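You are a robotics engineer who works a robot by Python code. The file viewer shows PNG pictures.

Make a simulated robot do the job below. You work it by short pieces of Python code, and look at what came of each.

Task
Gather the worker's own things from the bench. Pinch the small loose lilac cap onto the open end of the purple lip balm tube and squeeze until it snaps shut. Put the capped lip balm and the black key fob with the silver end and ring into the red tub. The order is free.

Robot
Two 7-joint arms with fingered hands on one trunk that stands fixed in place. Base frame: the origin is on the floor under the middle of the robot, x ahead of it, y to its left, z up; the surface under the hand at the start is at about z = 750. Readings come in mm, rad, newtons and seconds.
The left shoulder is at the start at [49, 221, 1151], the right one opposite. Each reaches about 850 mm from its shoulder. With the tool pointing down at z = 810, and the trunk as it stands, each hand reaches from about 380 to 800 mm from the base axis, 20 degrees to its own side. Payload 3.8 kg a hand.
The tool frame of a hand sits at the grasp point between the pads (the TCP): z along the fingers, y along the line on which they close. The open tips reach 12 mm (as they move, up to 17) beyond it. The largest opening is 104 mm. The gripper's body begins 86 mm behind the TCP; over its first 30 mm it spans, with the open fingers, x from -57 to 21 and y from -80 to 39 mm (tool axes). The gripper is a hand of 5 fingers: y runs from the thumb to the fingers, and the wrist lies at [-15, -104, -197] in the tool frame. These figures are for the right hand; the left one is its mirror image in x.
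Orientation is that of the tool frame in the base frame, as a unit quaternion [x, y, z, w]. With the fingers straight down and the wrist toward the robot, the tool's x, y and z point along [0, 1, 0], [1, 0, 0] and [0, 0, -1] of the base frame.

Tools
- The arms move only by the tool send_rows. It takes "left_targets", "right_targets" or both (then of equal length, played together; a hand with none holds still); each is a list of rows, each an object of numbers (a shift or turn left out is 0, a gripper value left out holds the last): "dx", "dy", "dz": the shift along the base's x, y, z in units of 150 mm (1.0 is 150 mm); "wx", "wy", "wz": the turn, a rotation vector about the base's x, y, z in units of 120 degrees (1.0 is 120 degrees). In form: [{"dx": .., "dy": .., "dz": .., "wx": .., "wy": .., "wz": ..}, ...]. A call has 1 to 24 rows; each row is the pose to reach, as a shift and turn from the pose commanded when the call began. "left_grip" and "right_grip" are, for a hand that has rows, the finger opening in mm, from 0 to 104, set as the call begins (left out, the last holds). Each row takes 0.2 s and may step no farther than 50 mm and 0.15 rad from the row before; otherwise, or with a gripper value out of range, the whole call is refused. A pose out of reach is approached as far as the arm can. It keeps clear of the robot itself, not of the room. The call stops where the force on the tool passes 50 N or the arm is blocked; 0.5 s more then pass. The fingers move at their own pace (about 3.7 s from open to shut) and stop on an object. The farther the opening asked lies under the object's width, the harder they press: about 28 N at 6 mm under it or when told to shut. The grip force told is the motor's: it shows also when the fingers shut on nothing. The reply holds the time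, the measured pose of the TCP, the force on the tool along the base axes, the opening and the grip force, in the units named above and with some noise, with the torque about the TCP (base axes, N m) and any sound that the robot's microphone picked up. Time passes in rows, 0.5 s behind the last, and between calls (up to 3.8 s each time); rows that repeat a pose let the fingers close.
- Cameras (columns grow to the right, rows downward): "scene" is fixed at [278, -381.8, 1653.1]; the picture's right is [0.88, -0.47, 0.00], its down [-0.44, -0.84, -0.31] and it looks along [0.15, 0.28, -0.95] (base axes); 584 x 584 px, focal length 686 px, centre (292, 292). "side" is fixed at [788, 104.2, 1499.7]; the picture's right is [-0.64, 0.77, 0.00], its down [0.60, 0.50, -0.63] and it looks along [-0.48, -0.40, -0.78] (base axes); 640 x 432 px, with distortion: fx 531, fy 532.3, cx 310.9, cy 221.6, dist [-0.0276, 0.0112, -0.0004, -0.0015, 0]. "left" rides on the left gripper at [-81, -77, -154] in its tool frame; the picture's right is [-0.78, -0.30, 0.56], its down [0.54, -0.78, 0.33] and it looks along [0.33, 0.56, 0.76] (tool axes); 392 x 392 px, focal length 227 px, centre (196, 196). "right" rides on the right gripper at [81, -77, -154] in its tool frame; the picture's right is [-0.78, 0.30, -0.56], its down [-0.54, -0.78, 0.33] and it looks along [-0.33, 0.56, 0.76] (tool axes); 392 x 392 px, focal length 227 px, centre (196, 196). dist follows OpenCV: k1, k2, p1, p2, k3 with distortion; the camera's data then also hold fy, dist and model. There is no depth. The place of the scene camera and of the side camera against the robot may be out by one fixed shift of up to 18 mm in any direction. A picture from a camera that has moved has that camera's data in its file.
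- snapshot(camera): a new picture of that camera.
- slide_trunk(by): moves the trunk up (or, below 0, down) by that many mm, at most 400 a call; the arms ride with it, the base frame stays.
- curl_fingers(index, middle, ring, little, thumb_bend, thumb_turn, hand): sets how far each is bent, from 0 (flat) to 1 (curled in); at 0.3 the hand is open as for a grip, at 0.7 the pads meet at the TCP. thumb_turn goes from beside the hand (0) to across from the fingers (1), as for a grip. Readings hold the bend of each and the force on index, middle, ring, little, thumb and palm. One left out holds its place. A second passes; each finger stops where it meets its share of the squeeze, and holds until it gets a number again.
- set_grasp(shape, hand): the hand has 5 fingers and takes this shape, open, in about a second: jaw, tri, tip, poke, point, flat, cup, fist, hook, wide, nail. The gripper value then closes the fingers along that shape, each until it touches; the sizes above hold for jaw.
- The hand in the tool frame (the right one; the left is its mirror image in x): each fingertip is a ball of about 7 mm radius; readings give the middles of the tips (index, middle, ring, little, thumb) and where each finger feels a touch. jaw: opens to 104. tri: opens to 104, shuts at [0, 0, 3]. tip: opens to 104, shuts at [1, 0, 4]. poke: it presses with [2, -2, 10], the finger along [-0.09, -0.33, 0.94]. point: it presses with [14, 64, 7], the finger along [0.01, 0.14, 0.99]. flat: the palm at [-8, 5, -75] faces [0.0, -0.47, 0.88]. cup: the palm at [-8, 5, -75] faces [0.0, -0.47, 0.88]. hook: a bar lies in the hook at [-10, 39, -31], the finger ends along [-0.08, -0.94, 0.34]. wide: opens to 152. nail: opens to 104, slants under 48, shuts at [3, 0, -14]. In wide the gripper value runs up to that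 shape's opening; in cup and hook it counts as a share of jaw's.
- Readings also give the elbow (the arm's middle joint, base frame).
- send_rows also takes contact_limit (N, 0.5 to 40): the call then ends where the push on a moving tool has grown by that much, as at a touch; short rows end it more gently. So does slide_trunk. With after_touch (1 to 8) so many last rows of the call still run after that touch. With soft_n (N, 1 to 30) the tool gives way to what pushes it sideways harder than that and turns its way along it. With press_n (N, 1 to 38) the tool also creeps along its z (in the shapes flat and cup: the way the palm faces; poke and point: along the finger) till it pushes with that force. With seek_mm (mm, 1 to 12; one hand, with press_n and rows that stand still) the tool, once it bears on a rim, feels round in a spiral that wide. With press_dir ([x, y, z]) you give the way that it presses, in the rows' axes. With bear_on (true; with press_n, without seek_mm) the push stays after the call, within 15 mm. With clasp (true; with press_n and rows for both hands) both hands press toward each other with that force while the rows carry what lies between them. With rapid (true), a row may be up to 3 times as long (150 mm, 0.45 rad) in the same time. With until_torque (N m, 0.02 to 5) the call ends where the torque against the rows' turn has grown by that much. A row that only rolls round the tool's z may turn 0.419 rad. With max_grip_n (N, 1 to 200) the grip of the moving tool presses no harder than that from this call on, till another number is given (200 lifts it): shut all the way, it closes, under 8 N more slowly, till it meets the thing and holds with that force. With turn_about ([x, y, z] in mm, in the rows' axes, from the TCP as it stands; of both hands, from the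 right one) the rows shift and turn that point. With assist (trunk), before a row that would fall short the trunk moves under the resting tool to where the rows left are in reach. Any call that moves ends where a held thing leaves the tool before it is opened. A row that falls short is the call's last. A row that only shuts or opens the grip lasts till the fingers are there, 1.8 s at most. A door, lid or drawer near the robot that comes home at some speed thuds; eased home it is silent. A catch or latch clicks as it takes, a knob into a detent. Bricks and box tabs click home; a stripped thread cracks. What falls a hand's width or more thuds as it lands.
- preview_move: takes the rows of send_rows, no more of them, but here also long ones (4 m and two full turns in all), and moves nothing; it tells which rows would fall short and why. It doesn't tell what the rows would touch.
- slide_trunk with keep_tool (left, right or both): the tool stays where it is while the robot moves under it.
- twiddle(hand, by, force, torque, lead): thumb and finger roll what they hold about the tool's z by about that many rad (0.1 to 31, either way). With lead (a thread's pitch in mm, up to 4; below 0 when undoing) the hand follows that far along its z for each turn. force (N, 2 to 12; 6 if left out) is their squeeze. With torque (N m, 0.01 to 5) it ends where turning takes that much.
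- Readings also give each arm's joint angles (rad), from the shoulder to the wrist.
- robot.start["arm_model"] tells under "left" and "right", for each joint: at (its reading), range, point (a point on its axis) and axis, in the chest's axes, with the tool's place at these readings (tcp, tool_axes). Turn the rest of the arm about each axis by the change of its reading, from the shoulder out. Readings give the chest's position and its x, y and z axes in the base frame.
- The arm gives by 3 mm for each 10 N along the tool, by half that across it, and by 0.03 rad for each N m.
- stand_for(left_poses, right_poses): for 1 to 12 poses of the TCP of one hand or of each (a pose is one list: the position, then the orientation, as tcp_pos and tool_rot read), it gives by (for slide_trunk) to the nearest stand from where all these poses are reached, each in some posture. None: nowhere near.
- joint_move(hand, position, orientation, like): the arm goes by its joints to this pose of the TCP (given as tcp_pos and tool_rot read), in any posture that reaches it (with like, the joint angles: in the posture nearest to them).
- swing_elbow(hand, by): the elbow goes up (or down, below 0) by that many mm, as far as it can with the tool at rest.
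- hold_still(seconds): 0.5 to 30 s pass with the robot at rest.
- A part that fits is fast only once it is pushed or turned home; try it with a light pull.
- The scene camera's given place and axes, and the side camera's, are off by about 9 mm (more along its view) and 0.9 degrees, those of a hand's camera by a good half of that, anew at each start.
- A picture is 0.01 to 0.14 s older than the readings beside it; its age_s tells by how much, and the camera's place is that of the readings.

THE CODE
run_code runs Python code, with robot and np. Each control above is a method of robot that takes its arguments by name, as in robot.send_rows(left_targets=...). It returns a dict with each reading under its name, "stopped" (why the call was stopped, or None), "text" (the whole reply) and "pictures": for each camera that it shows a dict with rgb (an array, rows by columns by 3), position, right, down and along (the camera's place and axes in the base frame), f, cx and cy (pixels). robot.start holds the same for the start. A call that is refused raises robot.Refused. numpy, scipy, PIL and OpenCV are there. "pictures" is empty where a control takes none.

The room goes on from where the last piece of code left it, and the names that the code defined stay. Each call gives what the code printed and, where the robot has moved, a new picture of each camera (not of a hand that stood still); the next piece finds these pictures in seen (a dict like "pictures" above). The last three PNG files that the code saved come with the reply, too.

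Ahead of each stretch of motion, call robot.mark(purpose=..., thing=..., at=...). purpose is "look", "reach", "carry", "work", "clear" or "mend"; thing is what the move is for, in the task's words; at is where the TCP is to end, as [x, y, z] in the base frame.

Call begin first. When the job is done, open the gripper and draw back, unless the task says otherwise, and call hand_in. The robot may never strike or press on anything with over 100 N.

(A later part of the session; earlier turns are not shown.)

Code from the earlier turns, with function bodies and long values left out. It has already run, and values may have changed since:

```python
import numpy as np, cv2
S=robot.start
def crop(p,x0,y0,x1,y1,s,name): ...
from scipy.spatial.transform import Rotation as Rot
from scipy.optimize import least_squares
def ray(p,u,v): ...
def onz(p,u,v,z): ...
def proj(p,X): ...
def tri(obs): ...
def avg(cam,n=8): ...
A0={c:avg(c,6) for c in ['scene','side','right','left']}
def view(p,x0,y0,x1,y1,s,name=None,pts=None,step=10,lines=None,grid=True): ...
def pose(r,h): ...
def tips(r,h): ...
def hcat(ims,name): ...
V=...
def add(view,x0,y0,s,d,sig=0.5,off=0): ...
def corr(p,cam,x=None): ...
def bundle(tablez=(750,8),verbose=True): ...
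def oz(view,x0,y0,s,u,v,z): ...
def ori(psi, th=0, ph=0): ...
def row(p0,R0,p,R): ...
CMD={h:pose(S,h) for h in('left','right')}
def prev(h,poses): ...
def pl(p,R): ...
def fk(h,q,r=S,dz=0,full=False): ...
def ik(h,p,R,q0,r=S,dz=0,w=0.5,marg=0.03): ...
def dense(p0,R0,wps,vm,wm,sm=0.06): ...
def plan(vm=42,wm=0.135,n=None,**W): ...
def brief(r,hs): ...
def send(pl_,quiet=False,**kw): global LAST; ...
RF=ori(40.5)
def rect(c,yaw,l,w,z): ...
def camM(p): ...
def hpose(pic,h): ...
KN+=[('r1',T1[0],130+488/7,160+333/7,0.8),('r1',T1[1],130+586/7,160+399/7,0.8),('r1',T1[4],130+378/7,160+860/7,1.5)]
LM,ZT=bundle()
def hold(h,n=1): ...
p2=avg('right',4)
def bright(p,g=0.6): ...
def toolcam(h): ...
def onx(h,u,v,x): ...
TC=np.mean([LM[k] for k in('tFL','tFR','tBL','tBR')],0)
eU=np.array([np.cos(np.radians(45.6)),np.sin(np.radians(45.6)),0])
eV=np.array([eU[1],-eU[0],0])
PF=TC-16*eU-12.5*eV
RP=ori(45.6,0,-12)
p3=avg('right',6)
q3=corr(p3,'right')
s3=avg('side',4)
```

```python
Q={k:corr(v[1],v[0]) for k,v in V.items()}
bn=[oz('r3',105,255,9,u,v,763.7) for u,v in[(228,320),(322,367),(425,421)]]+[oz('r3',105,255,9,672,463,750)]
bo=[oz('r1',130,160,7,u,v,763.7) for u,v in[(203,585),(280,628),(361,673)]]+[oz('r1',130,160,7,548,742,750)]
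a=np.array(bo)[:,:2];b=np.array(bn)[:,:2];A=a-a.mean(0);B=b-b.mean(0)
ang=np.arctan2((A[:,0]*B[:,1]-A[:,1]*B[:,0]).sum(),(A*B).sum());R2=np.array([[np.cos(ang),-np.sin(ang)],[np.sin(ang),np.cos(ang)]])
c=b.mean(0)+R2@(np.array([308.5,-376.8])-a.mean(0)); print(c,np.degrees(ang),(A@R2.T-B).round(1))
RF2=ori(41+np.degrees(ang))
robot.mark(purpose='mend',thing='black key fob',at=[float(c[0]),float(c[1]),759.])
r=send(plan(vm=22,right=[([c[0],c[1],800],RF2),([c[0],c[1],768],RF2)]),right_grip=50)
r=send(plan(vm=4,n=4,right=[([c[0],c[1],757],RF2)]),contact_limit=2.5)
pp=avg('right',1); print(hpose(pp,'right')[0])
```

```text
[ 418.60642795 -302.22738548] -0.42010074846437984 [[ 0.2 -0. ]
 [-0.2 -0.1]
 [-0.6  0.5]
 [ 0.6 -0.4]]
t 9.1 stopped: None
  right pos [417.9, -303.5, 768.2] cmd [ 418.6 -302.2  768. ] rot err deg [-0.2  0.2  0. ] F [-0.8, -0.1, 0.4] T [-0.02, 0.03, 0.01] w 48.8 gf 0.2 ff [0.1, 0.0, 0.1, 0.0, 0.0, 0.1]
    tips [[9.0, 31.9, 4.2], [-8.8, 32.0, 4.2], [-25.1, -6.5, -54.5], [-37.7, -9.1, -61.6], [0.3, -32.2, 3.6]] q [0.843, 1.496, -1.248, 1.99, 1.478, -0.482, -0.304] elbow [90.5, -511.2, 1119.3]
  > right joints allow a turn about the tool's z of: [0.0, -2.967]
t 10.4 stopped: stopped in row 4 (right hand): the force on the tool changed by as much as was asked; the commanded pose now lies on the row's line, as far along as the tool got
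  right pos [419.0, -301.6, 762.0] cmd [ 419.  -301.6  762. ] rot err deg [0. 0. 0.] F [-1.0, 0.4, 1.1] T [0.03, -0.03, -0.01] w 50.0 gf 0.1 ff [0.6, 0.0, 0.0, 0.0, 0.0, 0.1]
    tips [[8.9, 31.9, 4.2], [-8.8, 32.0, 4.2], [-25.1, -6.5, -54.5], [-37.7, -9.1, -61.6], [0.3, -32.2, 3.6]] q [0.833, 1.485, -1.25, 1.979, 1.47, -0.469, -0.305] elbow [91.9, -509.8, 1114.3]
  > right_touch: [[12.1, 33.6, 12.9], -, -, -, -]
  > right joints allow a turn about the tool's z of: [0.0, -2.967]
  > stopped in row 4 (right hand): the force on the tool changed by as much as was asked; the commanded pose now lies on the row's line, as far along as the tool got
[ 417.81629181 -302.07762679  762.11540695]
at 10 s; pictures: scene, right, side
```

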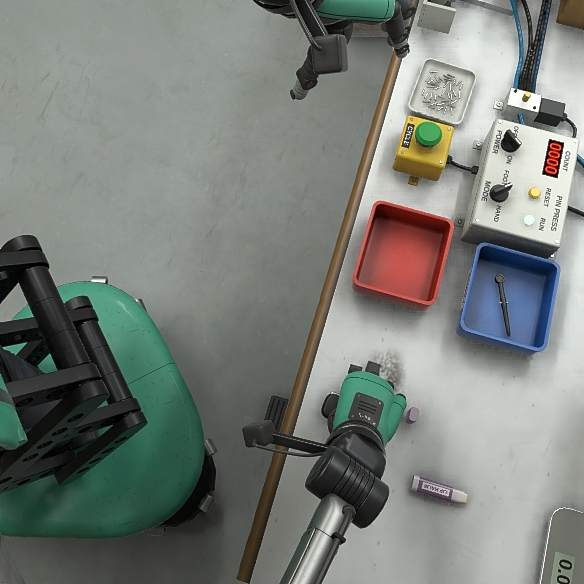

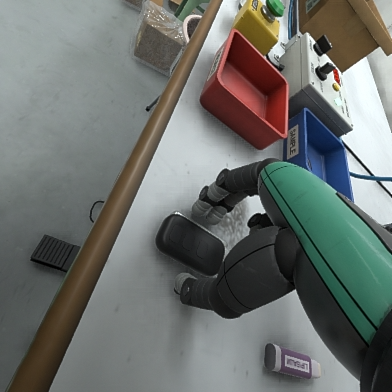

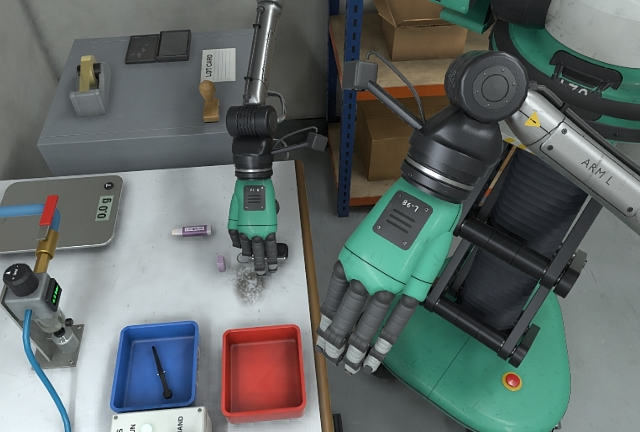

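```python
CMD['right']=(np.array([c[0],c[1],762.]),RF2)
r=send(hold('right',8),right_grip=0,max_grip_n=6,press_n=4)
pa=avg('right',4); print(hpose(pa,'right')[0])
p0=CMD['right'][0]; CMD['right']=(p0,RF2)
r=send({'right':[(p0+[0,0,d],RF2) for d in(4,10,16)]})
pb=avg('right',4); print(hpose(pb,'right')[0])
hcat([view(bright(x),150,200,235,290,6) for x in(p2,pa,pb)],'a.png')
```

```text
t 13.4 stopped: None
  right pos [419.1, -301.5, 762.1] cmd [ 419.1 -301.5  762.1] rot err deg [0. 0. 0.] F [0.8, 0.1, 2.3] T [0.02, -0.01, 0.0] w 28.2 gf 6.1 ff [5.2, 2.2, 0.0, 0.0, 6.4, 0.1]
    tips [[9.1, 20.1, 4.1], [-9.3, 20.8, 3.7], [-25.1, -5.4, -64.6], [-36.5, -6.9, -70.6], [0.0, -23.1, 3.0]] q [0.831, 1.485, -1.25, 1.979, 1.468, -0.463, -0.304] elbow [91.9, -509.8, 1114.3]
  > left_mean force: [0.12, -0.15, -0.1]
  > right_mean force: [0.06, 0.25, 3.99]
  > right_touch: [[8.9, 16.4, 6.9], [-9.3, 15.2, 4.0], -, -, [0.0, -18.7, 4.0]]
  > right joints allow a turn about the tool's z of: [0.0, -2.967]
[ 419.32194645 -302.84116365  763.1943207 ]
t 14.4 stopped: None
  right pos [418.5, -302.7, 775.9] cmd [ 419.1 -301.5  778.1] rot err deg [ 0.  0. -0.] F [0.4, 0.1, -0.2] T [-0.01, 0.03, -0.01] w 28.1 gf 5.6 ff [3.3, 2.2, 0.0, 0.1, 5.4, 0.1]
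    tips [[9.1, 20.1, 4.1], [-9.3, 20.8, 3.7], [-25.1, -5.4, -64.6], [-36.5, -6.9, -70.6], [0.0, -23.1, 3.0]] q [0.843, 1.513, -1.232, 2.011, 1.484, -0.489, -0.297] elbow [85.3, -511.1, 1124.7]
  > right_touch: [[9.5, 14.4, 4.5], [-8.5, 14.9, 4.6], -, -, [-0.2, -16.7, 2.9]]
  > right joints allow a turn about the tool's z of: [0.0, -2.967]
[ 417.49814768 -302.70753119  776.4647822 ]
at 14 s; pictures: scene, right, side, a.png
```

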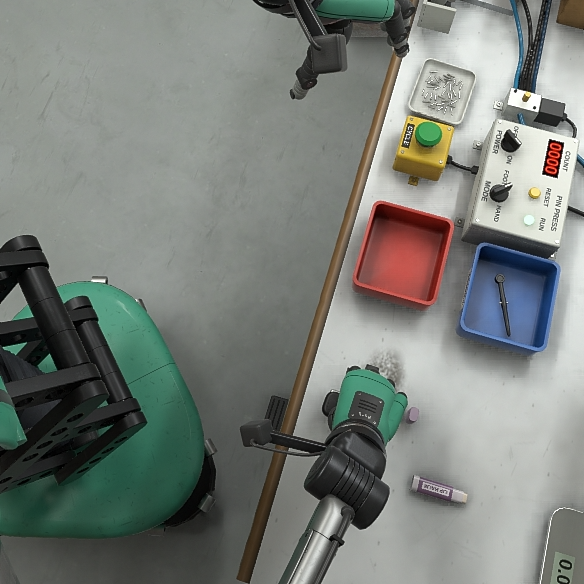

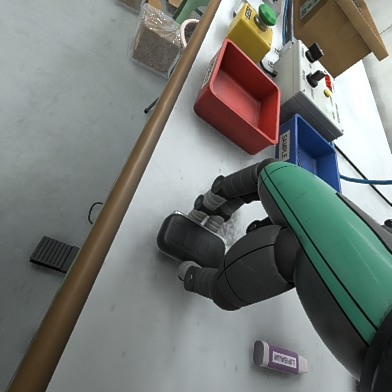

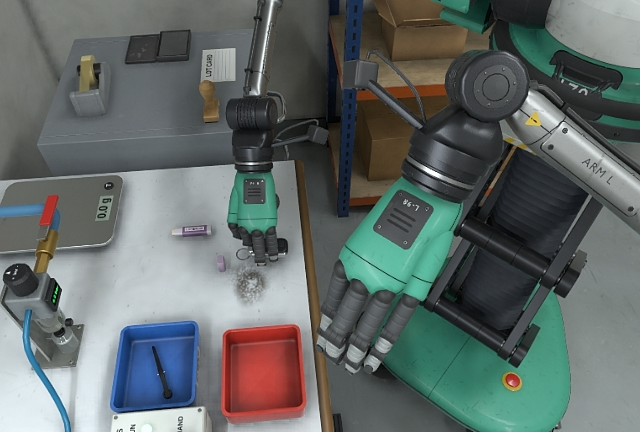

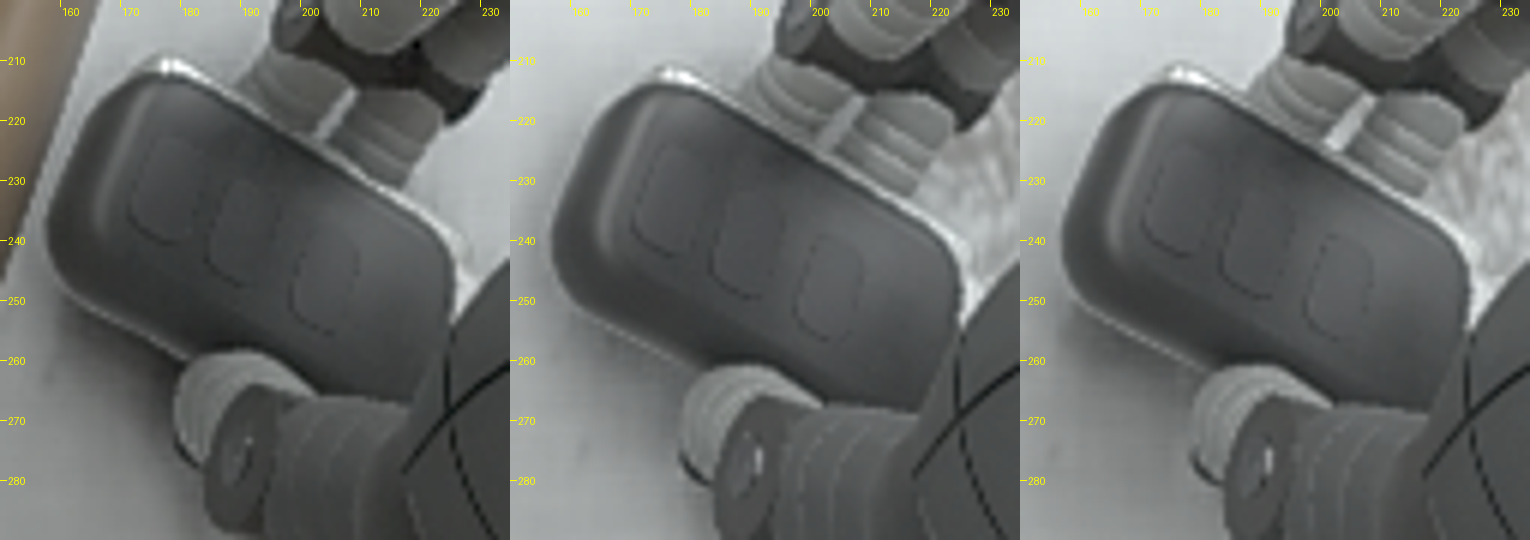

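```python
def shift(a,b,x0,y0,x1,y1):
    A=cv2.cvtColor(a['rgb'],cv2.COLOR_RGB2GRAY).astype(np.float32);B=cv2.cvtColor(b['rgb'],cv2.COLOR_RGB2GRAY).astype(np.float32)
    W=np.array([[1,0,x0],[0,1,y0]],np.float32)
    cc,W=cv2.findTransformECC(A[y0:y1,x0:x1].copy(),B,W,cv2.MOTION_TRANSLATION,(3,100,1e-5),None,1)
    return (W[:,2]-[x0,y0]).round(2),round(cc,3)
print(shift(pa,pb,163,216,212,248))
r=robot.hold_still(seconds=1.5); LAST=r; brief(r,['right'])
pc=avg('right',4); print(shift(pb,pc,163,216,212,248))
hcat([view(bright(x),150,200,235,290,6) for x in(pb,pc)],'a.png')
```

```text
(array([-0.1 , -0.09]), 0.953)
t 15.9 stopped: None
  right pos [418.5, -302.7, 775.5] cmd [ 419.1 -301.5  778.1] rot err deg [ 0.   0.  -0.1] F [0.4, -0.1, -0.5] T [-0.03, 0.01, -0.02] w 28.1 gf 6.2 ff [3.3, 2.2, 0.1, 0.0, 5.5, 0.0]
    tips [[9.1, 20.1, 4.1], [-9.3, 20.8, 3.7], [-25.1, -5.4, -64.6], [-36.5, -6.9, -70.6], [0.0, -23.1, 3.0]] q [0.841, 1.513, -1.232, 2.009, 1.484, -0.489, -0.298] elbow [85.3, -511.1, 1124.7]
  > left_mean force: [0.21, 0.22, -0.14]
  > right_mean force: [-0.16, -0.14, -0.68]
  > right_touch: [[9.6, 14.8, 4.5], [-9.0, 15.2, 3.8], -, -, [-0.7, -17.5, 2.6]]
(array([-0.01, -0.01]), 0.999)
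at 16 s; pictures: scene, side, a.png
```

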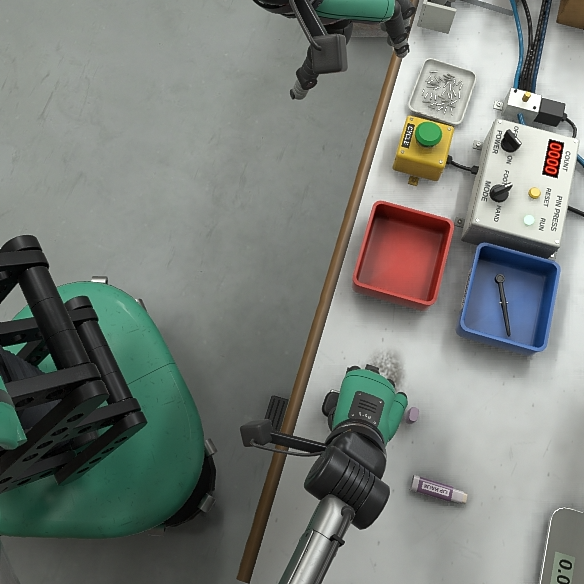

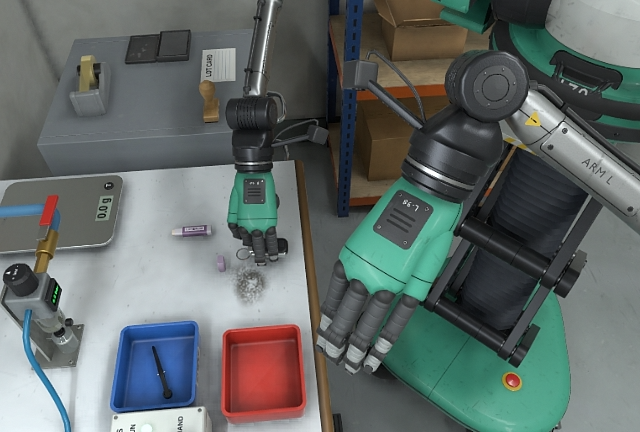

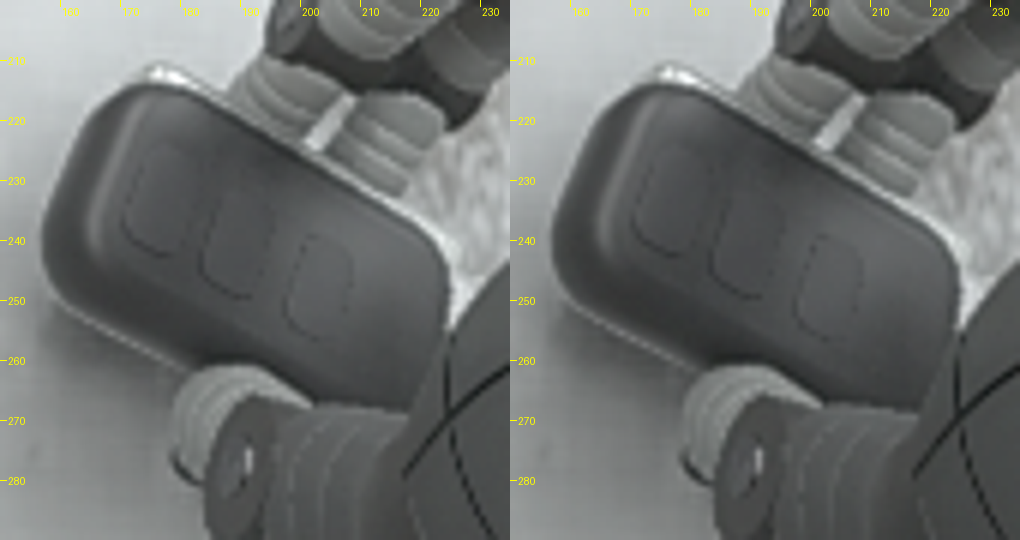

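```python
CMD['right']=(np.array([418.5,-302.3,776.2]),RF2)
robot.mark(purpose='carry',thing='black key fob',at=[float(PF[0]),float(PF[1]),770.])
def Z(p,z): return np.array([p[0],p[1],z],float)
r=send(plan(vm=22,right=[([455,-266,822],ori(42,0,-3)),(Z(PF-14*eU,825),RP),(Z(PF,805),RP),(Z(PF,783),RP)]))
pd_=avg('right',3); print(shift(pb,pd_,163,216,212,248),hpose(pd_,'right')[0])
view(bright(pd_,0.8),90,110,320,340,4,'a.png')
```

```text
t 19.0 stopped: None
  right pos [568.1, -157.0, 783.5] cmd [ 567.7 -156.9  783. ] rot err deg [-0.1  0.2  0.2] F [-1.1, -0.4, -0.3] T [0.02, 0.04, 0.02] w 25.9 gf 6.2 ff [3.4, 2.4, 0.1, 0.0, 5.6, 0.0]
    tips [[9.1, 20.1, 4.1], [-9.3, 20.8, 3.7], [-24.5, -3.7, -66.0], [-36.3, -5.9, -70.6], [0.7, -23.4, 3.8]] q [1.161, 0.696, -1.216, 1.41, 1.237, -1.063, -0.166] elbow [258.9, -388.9, 1036.8]
  > right_touch: [[9.0, 14.5, 3.7], [-8.7, 15.8, 4.4], -, -, [0.7, -16.7, 2.6]]
  > right joints allow a turn about the tool's z of: [2.618, -1.047]
(array([-0.52, -0.18]), 0.692) [ 568.19986698 -156.11160845  783.77203765]
at 19 s; pictures: scene, right, side, a.png
```

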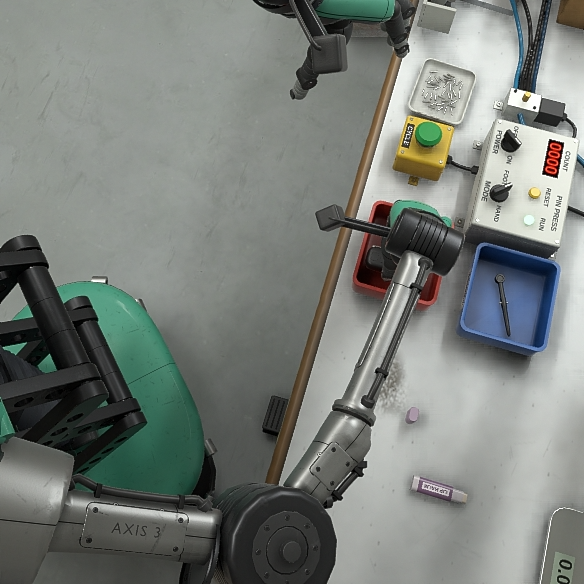

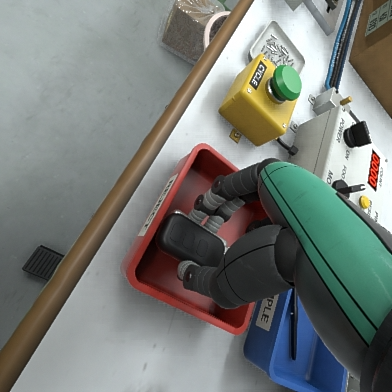

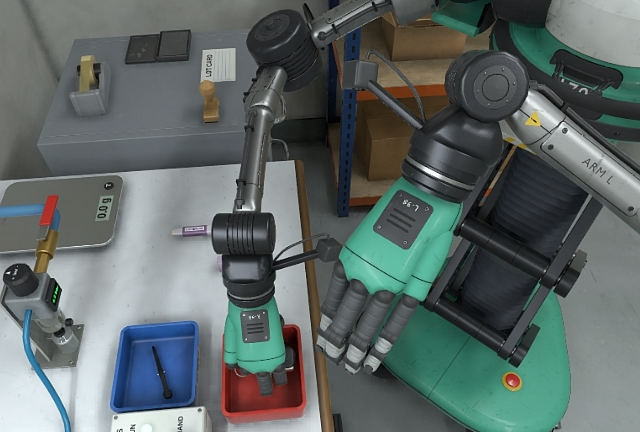

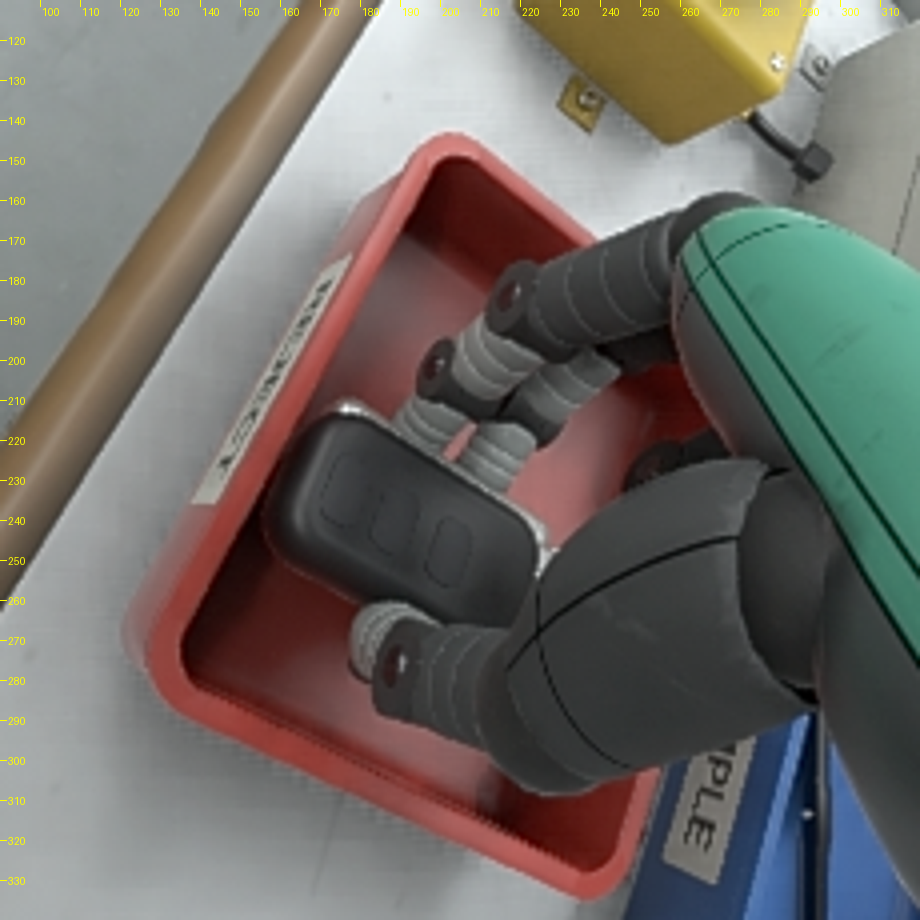

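```python
r=send(plan(vm=5,n=4,right=[(Z(PF,768),RP)]),contact_limit=2.0)
robot.mark(purpose='clear',thing='black key fob',at=[float(PF[0]),float(PF[1]),835.])
r=send(hold('right',1),right_grip=39)
r=send(plan(vm=25,right=[(Z(PF+3*eU,800),RP),(Z(PF,835),ori(35,0,-4))]))
for dz in (0,-100,-200):
    for mg in (0.05,0.1,0.15,0.2):
        q,e=ik('right',np.array([470,-440,750.]),ori(-133.5),np.array([1.55,1.04,-1.62,1.48,1.27,-1.9,2.7]),dz=dz,marg=mg,w=0.2)
        print(dz,mg,q.round(2),round(e,1),fk('right',q,S,dz,True)[2][3].round())
```

```text
t 20.5 stopped: stopped in row 4 (right hand): the force on the tool changed by as much as was asked; the commanded pose now lies on the row's line, as far along as the tool got
  right pos [567.8, -155.9, 770.0] cmd [ 567.8 -155.9  770. ] rot err deg [0. 0. 0.] F [-0.4, 0.3, -0.2] T [-0.02, -0.02, 0.01] w 26.4 gf 6.0 ff [3.3, 2.6, 0.0, 0.0, 5.7, 0.1]
    tips [[9.1, 20.1, 4.1], [-9.3, 20.8, 3.7], [-24.5, -3.7, -66.0], [-36.3, -5.9, -70.6], [-0.2, -23.7, 2.4]] q [1.143, 0.686, -1.218, 1.388, 1.229, -1.04, -0.176] elbow [262.9, -382.0, 1029.2]
  > right_touch: [[9.7, 14.8, 4.1], [-9.5, 15.0, 3.3], -, -, [-0.4, -17.3, 2.7]]
  > right joints allow a turn about the tool's z of: [2.443, -1.047]
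  > stopped in row 4 (right hand): the force on the tool changed by as much as was asked; the commanded pose now lies on the row's line, as far along as the tool got
t 22.0 stopped: None
  right pos [567.9, -155.5, 771.6] cmd [ 567.8 -155.9  770. ] rot err deg [ 0.1 -0.1  0. ] F [-0.6, 0.3, 2.4] T [0.05, 0.0, -0.02] w 38.1 gf 0.0 ff [1.3, 0.0, 0.0, 0.0, 0.1, 0.0]
    tips [[8.3, 27.0, 3.9], [-9.8, 27.4, 3.4], [-25.6, -7.1, -57.2], [-37.5, -8.0, -62.7], [0.0, -28.3, 3.4]] q [1.143, 0.686, -1.218, 1.389, 1.229, -1.04, -0.176] elbow [259.7, -384.4, 1030.3]
  > left_mean force: [-0.04, 0.03, 0.06]
  > right_mean force: [-0.23, -0.05, 0.39]
  > right_touch: [[7.3, 28.3, 11.9], -, -, -, -]
  > right joints allow a turn about the tool's z of: [2.443, -1.047]
t 23.5 stopped: None
  right pos [569.8, -158.3, 836.4] cmd [ 567.7 -156.9  835. ] rot err deg [ 0.1  0.  -0.3] F [-0.3, -0.5, 0.5] T [0.0, -0.01, 0.01] w 38.0 gf 0.0 ff [0.0, 0.0, 0.1, 0.1, 0.0, 0.0]
    tips [[8.3, 26.9, 3.6], [-9.8, 27.4, 3.4], [-24.2, -6.8, -56.3], [-36.7, -8.4, -62.5], [0.0, -28.3, 3.4]] q [1.138, 0.827, -1.138, 1.637, 1.121, -1.018, 0.14] elbow [237.8, -418.9, 1046.4]
  > right joints allow a turn about the tool's z of: [2.094, -1.571]
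0 0.05 [ 1.38  0.91 -1.69  1.24  1.23 -1.74  2.73] 0.0 [ 241. -432. 1083.]
0 0.1 [ 1.38  0.91 -1.69  1.24  1.23 -1.74  2.73] 0.0 [ 241. -432. 1083.]
0 0.15 [ 1.38  0.91 -1.7   1.24  1.23 -1.74  2.73] 0.0 [ 242. -432. 1084.]
0 0.2 [ 1.39  0.91 -1.71  1.24  1.24 -1.74  2.73] 0.0 [ 242. -432. 1085.]
-100 0.05 [ 1.54  1.02 -1.64  1.42  1.26 -1.94  2.72] 0.0 [ 226. -453. 1021.]
-100 0.1 [ 1.62  1.01 -1.76  1.42  1.31 -1.91  2.73] 0.0 [ 228. -452. 1031.]
-100 0.15 [ 1.73  1.   -1.9   1.42  1.38 -1.86  2.74] 0.0 [ 232. -450. 1046.]
-100 0.2 [ 1.82  0.98 -2.04  1.42  1.45 -1.81  2.75] 0.0 [ 236. -447. 1060.]
-200 0.05 [ 2.11  0.99 -2.14  1.47  1.54 -1.96  2.7 ] 0.0 [ 222. -451. 1007.]
-200 0.1 [ 2.19  0.96 -2.26  1.47  1.6  -1.91  2.7 ] 0.0 [ 224. -447. 1021.]
-200 0.15 [ 2.26  0.92 -2.38  1.47  1.66 -1.86  2.7 ] 0.0 [ 225. -441. 1034.]
-200 0.2 [ 2.24  0.94 -2.37  1.48  1.65 -1.81  2.7 ] 18.2 [ 224. -443. 1029.]
at 24 s; pictures: scene, right, side
```

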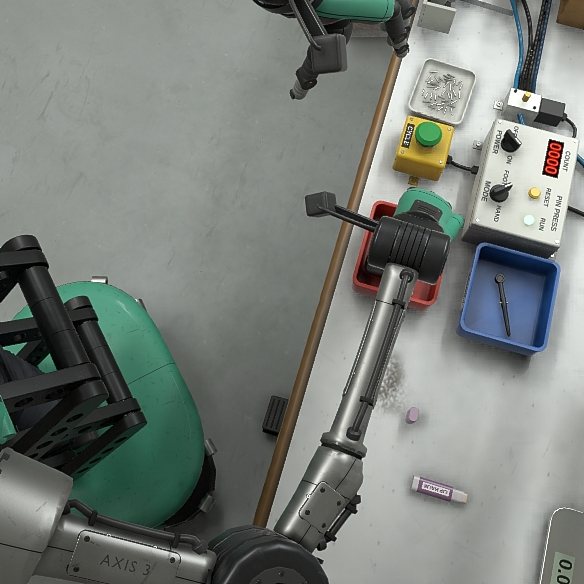

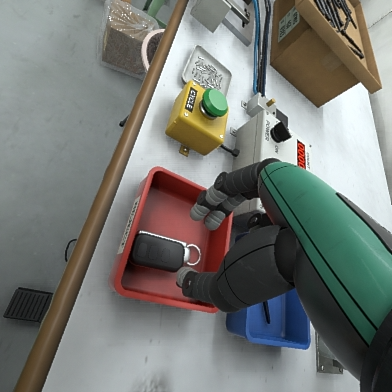

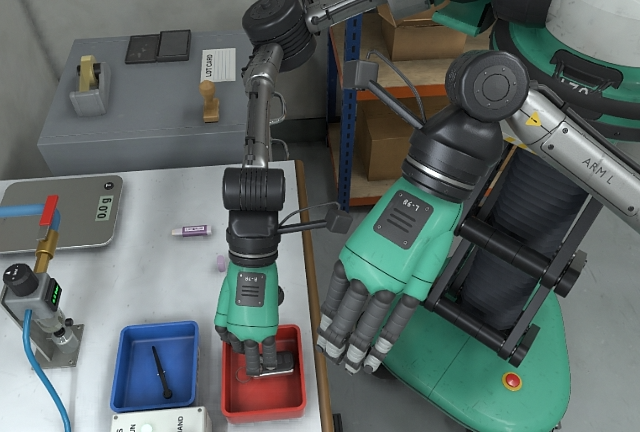

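```python
RT=ori(-133.5); GT=np.array([466.8,-437.4,0])
pl_=plan(wm=0.135,right=[([520,-290,845],ori(-45)),([470,-428,820],ori(-120)),(Z(GT,785),RT)],n=24)
print(max((b[1]*a[1].inv()).magnitude() for a,b in zip(pl_['right'],pl_['right'][1:])))
t=prev('right',pl_['right']); print(t)
if t.startswith('every'):
    robot.mark(purpose='reach',thing='purple lip balm tube',at=[466.8,-437.4,750.])
    r=robot.set_grasp(shape='nail',hand='right'); brief(r,['right'])
    r=send(pl_,right_grip=30,max_grip_n=200)
```

```text
0.12962412553415784
every row is in reach
right fingertips at the last pose, as now bent (base frame): [[455.0, -463.0, 782.0], [442.0, -452.0, 782.0], [454.0, -416.0, 842.0], [446.0, -407.0, 848.0], [486.0, -418.0, 783.0]]
t 24.4 stopped: None
  right pos [569.7, -158.3, 836.2] cmd [ 567.7 -156.9  835. ] rot err deg [-0.1  0.  -0.3] F [0.6, -0.1, 0.6] T [-0.03, 0.02, -0.02] w 98.8 gf 0.0 ff [0.0, 0.0, 0.0, 0.0, 0.0, 0.1]
    tips [[0.1, 58.5, 2.3], [-9.0, -3.0, -44.3], [-24.2, -6.8, -56.3], [-36.7, -8.4, -62.5], [-0.1, -59.0, 1.5]] q [1.138, 0.827, -1.14, 1.637, 1.122, -1.018, 0.138] elbow [237.8, -418.9, 1046.4]
t 29.8 stopped: None
  right pos [466.5, -438.0, 785.9] cmd [ 466.8 -437.4  785. ] rot err deg [-0.   0.3 -0.2] F [0.0, 0.0, -0.4] T [-0.02, -0.01, 0.01] w 29.1 gf 0.0 ff [0.1, 0.0, 0.1, 0.0, 0.0, 0.1]
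    tips [[2.4, 22.1, -12.4], [-9.2, -3.4, -47.6], [-24.7, -7.1, -55.4], [-36.1, -8.1, -62.5], [2.3, -23.5, -15.1]] q [1.058, 0.911, -1.098, 1.323, 0.916, -1.998, 2.634] elbow [218.2, -437.1, 1042.5]
  > right joints allow a turn about the tool's z of: [0.524, -2.269]
at 30 s; pictures: scene, right, side
```

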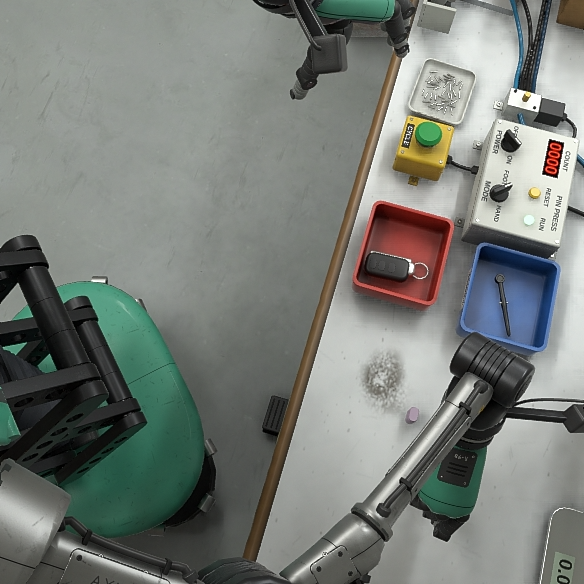

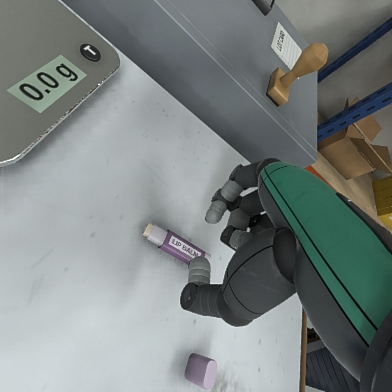

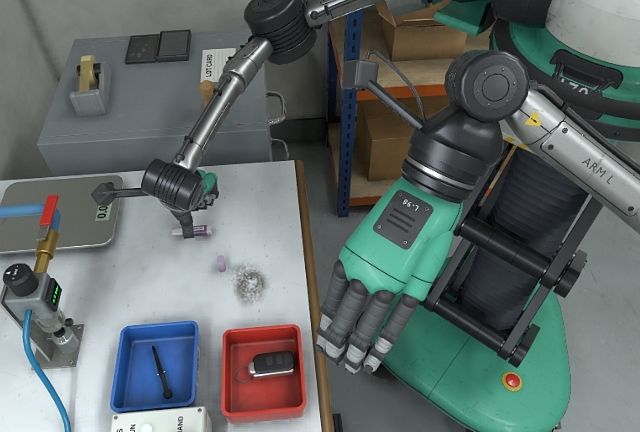

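```python
p4=avg('right',8); V['r4']=('right',p4,None); q4=corr(p4,'right'); hp4=hpose(p4,'right'); print(hp4[0]); R4=LAST
def stad(w,t,n=8):
    r=t/2;a=np.linspace(-np.pi/2,np.pi/2,n+1);h=np.stack([w/2-r+r*np.cos(a),r*np.sin(a)],1);return np.vstack([h,-h,h[:1]])
# part frame: x = axis, y = wide, z = narrow
def ringpts(T,x,w,t):
    s=stad(w,t);return T[0]+T[1].apply(np.c_[np.full(len(s),x),s])
def tube_lines(T,q,d=None):
    d=d or DIM
    return [proj(q,ringpts(T,x,w,t)) for x,w,t in[(-d['Lb']-d['Lk'],d['w'],d['t']),(-d['Lb'],d['w'],d['t']),(0,d['w'],d['t']),(d['Ln'],d['wn'],d['tn']),(d['Ln']+d['Lm'],d['wm'],d['tm'])]]
def cap_lines(T,q,d=None):
    d=d or DIM
    return [proj(q,ringpts(T,x,d['wc'],d['tc'])) for x in(0,d['Lc'])]
DIM=dict(Lb=43,Lk=7.3,w=18,t=11.5,Ln=14.5,wn=15,tn=8.5,Lm=4,wm=12.5,tm=6.5,Lc=22.5,wc=18.2,tc=11.5)
TT=(np.array([483.,-452.6,755.]),Rot.from_euler('z',-43.5,degrees=True))
def capR(yaw):
    a=np.radians(yaw);y=np.array([np.cos(a),np.sin(a),0]);x=np.array([0,0,1.]);return Rot.from_matrix(np.stack([x,y,np.cross(x,y)],1))
CT=(np.array([489.4,-346,749.2]),capR(49))
view(p4,132,195,232,295,10,'a.png',lines=tube_lines(TT,q4),pts=proj(q4,hp4[0]+hp4[1].apply(LAST['right_fingertips'])))
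view(p4,135,215,215,275,14,'b.png')
hcat([view(p4,178,345,225,392,13,lines=cap_lines(CT,q4)),view(p4,178,345,225,392,13)],'c.png')
```

```text
[ 467.96245594 -438.10697271  785.20214712]
at 30 s; pictures: a.png, b.png, c.png
```

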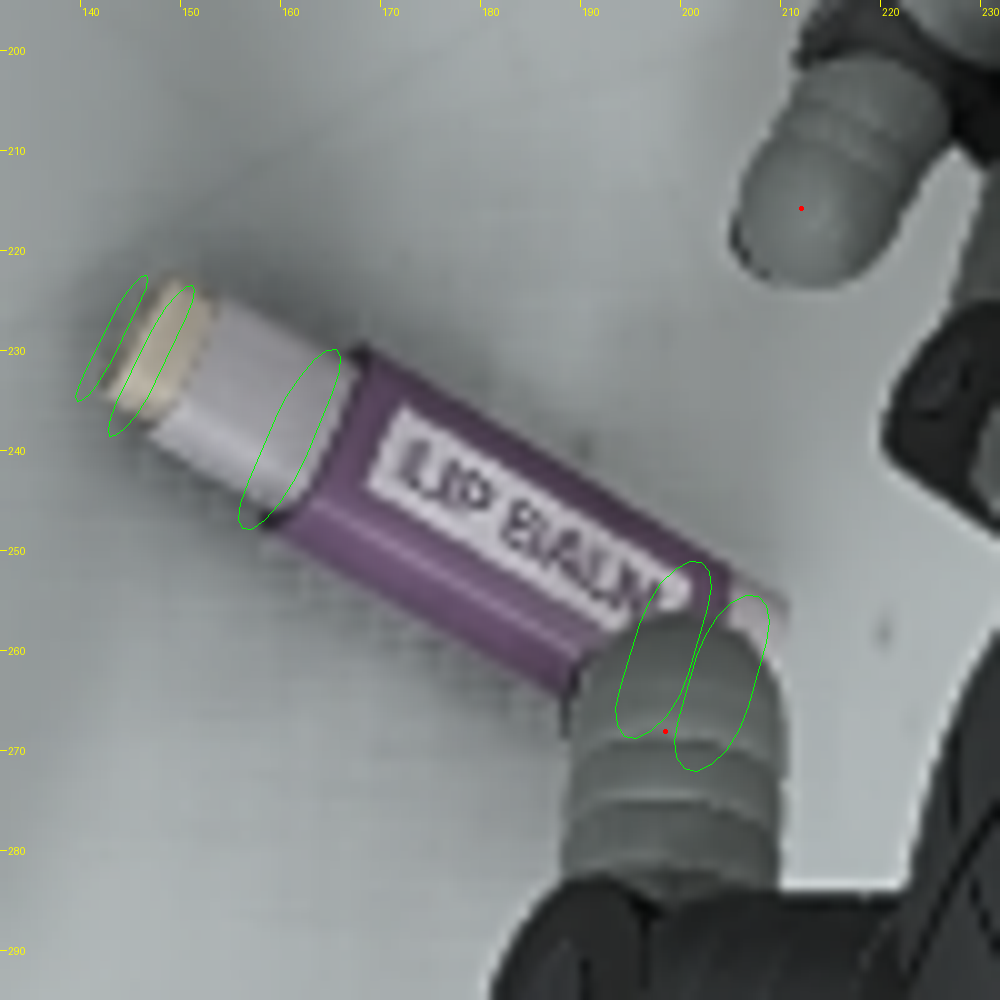

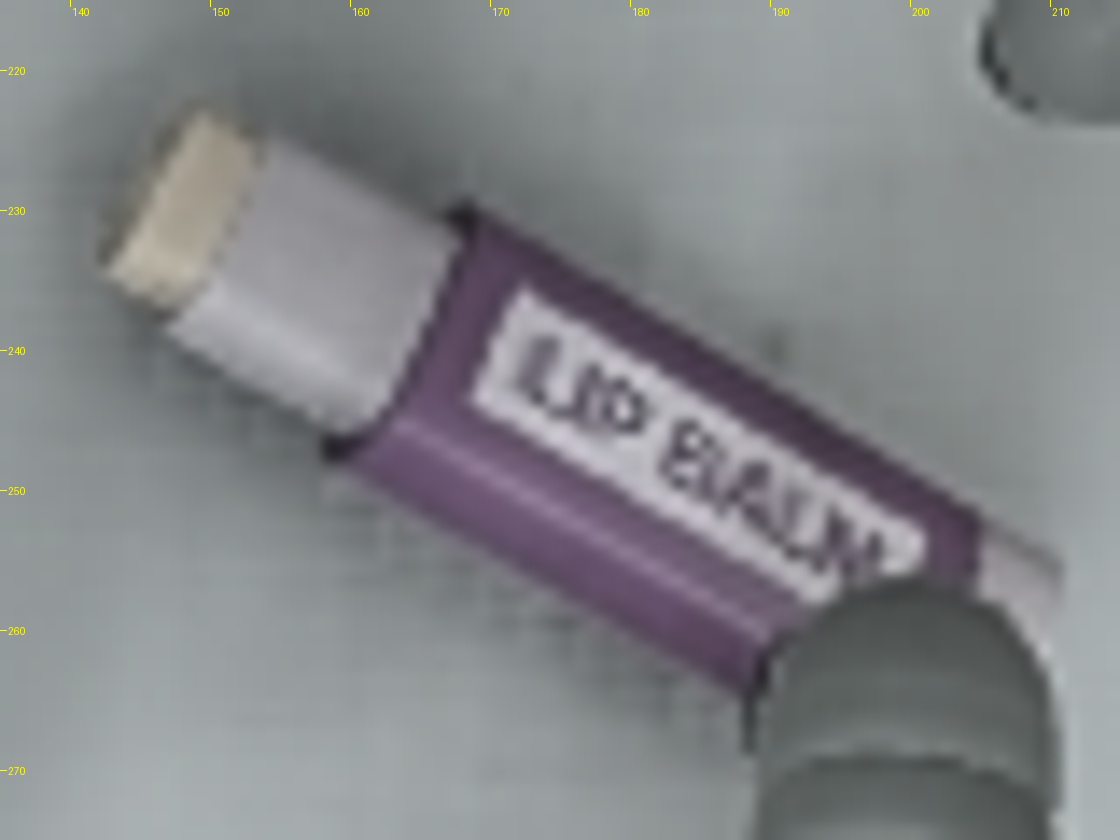

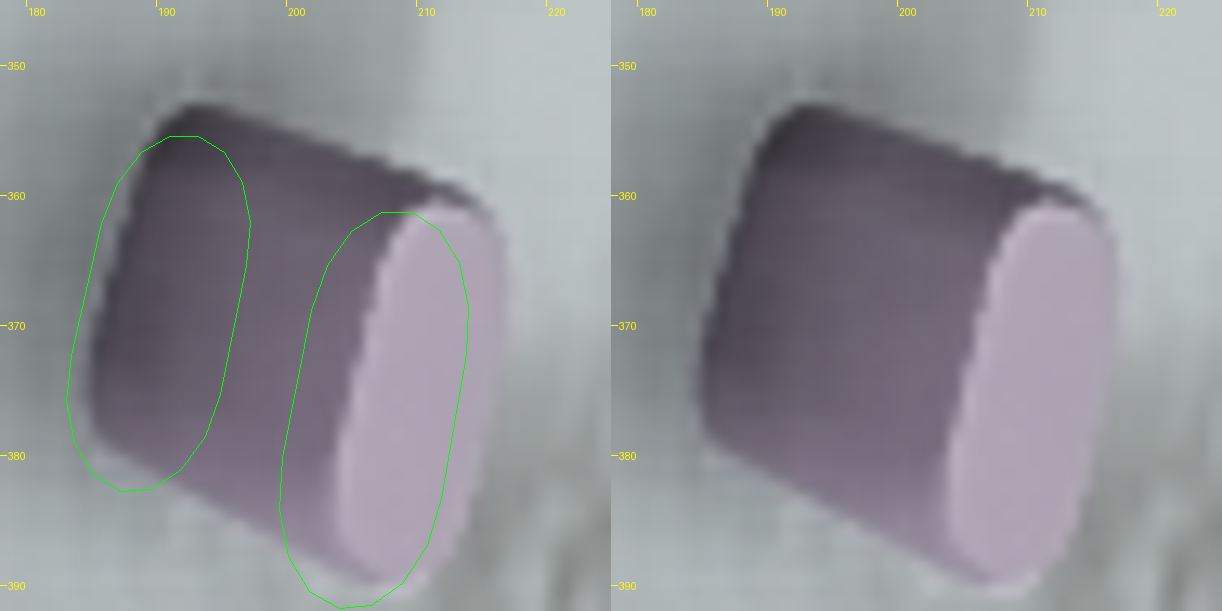

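```python
add('r4',135,215,14,dict(label=(712,468)),0.7)
add('r4',178,345,13,dict(cap=(420,398)),1.0)
add('r4',132,195,10,dict(T_c=(885,633)),0.7)
add('r4',0,0,1,dict(tare=(90.5,51.5)),1.0)
add('r3',190,285,9,dict(T_b=(153,427),cap=(268,185)),0.8)
T4=hp4[0]+hp4[1].apply(R4['right_fingertips'])
KN+=[('r4',T4[0],132+812/10,195+208/10,0.8),('r4',T4[4],132+676/10,195+722/10,1.2)]
LM,ZT=bundle((749.2,0.6)); Q={k:corr(v[1],v[0]) for k,v in V.items()}
print(LM['cap'],LM['label'])
from scipy.spatial import ConvexHull
from scipy.ndimage import map_coordinates
def stad(w,t,n=8,k=None):
    r=t/2*(DIM.get('k',1) if k is None else k);a=np.linspace(0,np.pi/2,n//2+2)
    qd=np.stack([w/2-r+r*np.cos(a),t/2-r+r*np.sin(a)],1)
    s=np.vstack([qd,qd[::-1]*[-1,1],-qd,qd[::-1]*[1,-1]]);return np.vstack([s,s[:1]])
def segs(name,d):
    return dict(cap=(0,d['Lc'],d['wc'],d['tc']),body=(-d['Lb'],0,d['w'],d['t']),neck=(0,d['Ln'],d['wn'],d['tn']),balm=(d['Ln'],d['Ln']+d['Lm'],d['wm'],d['tm']),captop=(d['Lc'],d['Lc'],d['wc']-d.get('ch',0.6),d['tc']-d.get('ch',0.6)))[name]
def hull(q,T,name,d):
    if name=='label':
        X=np.array([[d['lx']+i*d['ll']/2,j*d['lw']/2,d['t']/2] for i,j in[(1,1),(1,-1),(-1,-1),(-1,1)]]);U=proj(q,T[0]+T[1].apply(X))
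    else:
        x0,x1,w,t=segs(name,d);U=proj(q,np.vstack([ringpts(T,x0,w,t),ringpts(T,x1,w,t)]))
    return ConvexHull(U)
def sdist(H,pts): return (pts@H.equations[:,:2].T+H.equations[:,2]).max(1)
def edges(pic,H,keep,rng=2.0,minG=4,step=1.0):
    lab=cv2.cvtColor(pic['rgb'].astype(np.float32)/255,cv2.COLOR_RGB2Lab)
    Vx=H.points[H.vertices];Vx=np.vstack([Vx,Vx[:1]]);c=np.r_[0,np.cumsum(np.linalg.norm(np.diff(Vx,axis=0),axis=1))];out=[]
    for s in np.arange(0,c[-1],step):
        i=np.searchsorted(c,s,side='right')-1;e=(Vx[i+1]-Vx[i])/(c[i+1]-c[i]);p=Vx[i]+e*(s-c[i]);n=np.array([e[1],-e[0]])
        if not keep(p,n) or min(p)<3 or p[0]>pic['rgb'].shape[1]-3 or p[1]>pic['rgb'].shape[0]-3: continue
        ts=np.arange(-rng-.5,rng+.51,0.1);pr=0
        for o in(-.6,0,.6):
            U=p+o*e+ts[:,None]*n-0.5;pr=pr+np.stack([map_coordinates(lab[...,k],[U[:,1],U[:,0]],order=1) for k in range(3)],1)/3
        g=np.linalg.norm(pr[10:]-pr[:-10],axis=1);j=g.argmax()
        if g[j]>minG and 0<j<len(g)-1: out.append(p+n*(ts[j+5]))
    return np.array(out).reshape(-1,2)
def fit(model,x0,sig,items,rngs=(2.5,1.5,1.2)):
    # model(x)-> list of (q,T,dims) per item ; items: (pic,name,keep)
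    x=np.array(x0,float);x0=x.copy()
    for rg in rngs:
        E=[edges(it[0],hull(m[0],m[1],it[1],m[2]),it[2],rg) for it,m in zip(items,model(x))]
        f=lambda x:np.concatenate([sdist(hull(m[0],m[1],it[1],m[2]),e)/0.4 for it,m,e in zip(items,model(x),E)]+[(x-x0)/sig])
        o=least_squares(lambda y:f(x0+(y-1)*sig),(x-x0)/sig+1,loss='soft_l1',diff_step=1e-3);x=x0+(o.x-1)*sig
    sd_=np.sqrt(np.diag(np.linalg.inv(o.jac.T@o.jac)))*sig
    return x,sd_,E,float(np.sqrt(np.mean(o.fun**2))*0.4)
DIM.update(k=0.9,lx=-21.5,ll=35,lw=8.5)
al=lambda p,n:True
items=[(p4,'cap',al),(p4,'captop',lambda p,n:n[0]<0),(A0['right'],'cap',al),(A0['scene'],'cap',al),(p3,'cap',lambda p,n:p[0]<211 or p[1]>306),(A0['side'],'cap',al)]
vn=['r4','r4','r0','sc0','r3','sd0'];vi=[0,0,1,2,3,4]
def sh(q,d): q=dict(q);q['cx']=q['cx']+d[0];q['cy']=q['cy']+d[1];return q
def model(x):
    d=dict(DIM,Lc=x[3],wc=x[4],tc=x[5]);T=(np.array([x[0],x[1],749.2]),capR(x[2]))
    return [(sh(Q[v],x[6+2*i:8+2*i]),T,d) for v,i in zip(vn,vi)]
x,s_,E,rms=fit(model,[LM['cap'][0],LM['cap'][1],49,24,18.5,11]+[0]*10,np.array([3,3,6,3,2,2]+[0.5]*10),items)
print(x.round(2),s_.round(2),rms)
DIM.update(Lc=x[3],wc=x[4],tc=x[5]);CT=model(x)[0][1];CAPYAW=x[2]
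view(p4,178,345,225,392,13,'c.png',lines=cap_lines(CT,model(x)[0][0]),pts=np.vstack(E[:2]))
```

```text
table 749.5 rms 0.44
scene [ 6.9 -1.3  6.7] [0.26 0.58 0.28]
side [4.6 3.9 6.5] [ 1.   -0.55 -0.01]
right [-2.8 -4.3 -0.1] [-0.01  0.21  0.32]
left [-2.2  1.9 -1.8] [-0.14  0.43 -0.  ]
[ 488.4097239  -346.05476889  774.16256601] [ 466.78951335 -437.40611816  762.11779514]
[ 4.8831e+02 -3.4623e+02  4.5190e+01  2.5000e+01  1.8530e+01  1.0560e+01
  8.0000e-02 -4.3000e-01  1.1000e-01 -3.5000e-01 -1.4000e-01 -1.6000e-01
  6.1000e-01 -0.0000e+00  1.0000e-02  4.4000e-01] [0.31 0.3  0.7  0.14 0.08 0.12 0.34 0.44 0.21 0.19 0.27 0.23 0.25 0.28
 0.21 0.2 ] 0.27878671975073294
at 30 s; pictures: c.png
```

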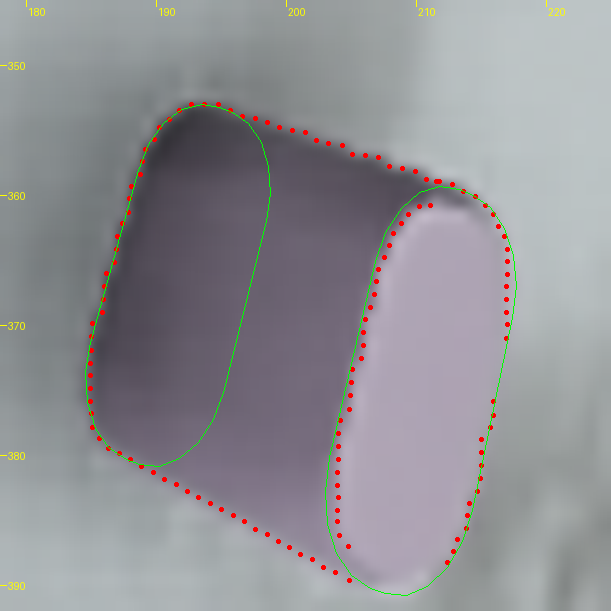

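```python
def axdir(q,T):
    a=proj(q,T[0]+T[1].apply([5,0,0]))-proj(q,T[0]);return a/np.linalg.norm(a)
def side_only(q,T,extra=al,tipend=False):
    a=axdir(q,T);return lambda p,n:(abs(n@a)<0.25 or (tipend and n@a>0)) and extra(p,n)
TT=(np.array([482.0,-451.6,755.]),Rot.from_euler('z',-44,degrees=True))
nt=lambda p,n:np.linalg.norm(p-[199.5,267.5])>13
items=[];vn=[];vi=[]
for i,(v,ex) in enumerate([('r4',nt),('r0',al),('sc0',lambda p,n:not(p[0]>458 and p[1]>500)),('sd0',al)]):
    pic=V[v][1];a=axdir(Q[v],TT)
    its=[(pic,'body',(lambda a,ex:lambda p,n:(abs(n@a)<0.25) and ex(p,n))(a,ex)),(pic,'label',ex)]
    if v in('r4','sc0'): its+=[(pic,'neck',side_only(Q[v],TT,ex)),(pic,'balm',side_only(Q[v],TT,ex,True))]
    items+=its;vn+=[v]*len(its);vi+=[i]*len(its)
keys=['w','t','ll','lw','wn','wm','Lm']
def model(x):
    d=dict(DIM,**dict(zip(keys,x[3:10])));d['tn']=d['t']-(d['w']-d['wn']);d['tm']=d['t']-(d['w']-d['wm'])
    T=(np.array([x[0],x[1],749.3+d['t']/2]),Rot.from_euler('z',x[2],degrees=True))
    return [(sh(Q[v],x[10+2*i:12+2*i]),T,d) for v,i in zip(vn,vi)]
x,s_,E,rms=fit(model,[482,-452,-44,18.5,11.5,35,8.5,15.5,13,4.5]+[0]*8,np.array([3,3,4,1.5,1.5,3,2,2,2,1.5]+[0.5]*8),items,rngs=(1.5,1.2,1.0))
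np.set_printoptions(suppress=True,linewidth=170)
print(x.round(2),s_.round(2),rms)
m=model(x)[0];TT=m[1];DIM=m[2]
view(p4,135,215,215,275,14,'b.png',lines=tube_lines(TT,m[0]),pts=np.vstack(E[:4]))
print(TT[0]+TT[1].apply([-19,0,0]))
```

```text
[ 482.25 -452.38  -44.26   18.64   12.23   34.16    8.19   14.21   11.5     4.05    0.38   -0.11    0.31   -0.15    0.28    0.3    -0.01    0.17] [0.4  0.35 0.11 0.08 0.25 0.2  0.08 0.15 0.28 0.28 0.42 0.38 0.24 0.2  0.34 0.29 0.27 0.17] 0.24125614283374072
[ 468.63852433 -439.12242228  755.41445438]
at 30 s; pictures: b.png
```

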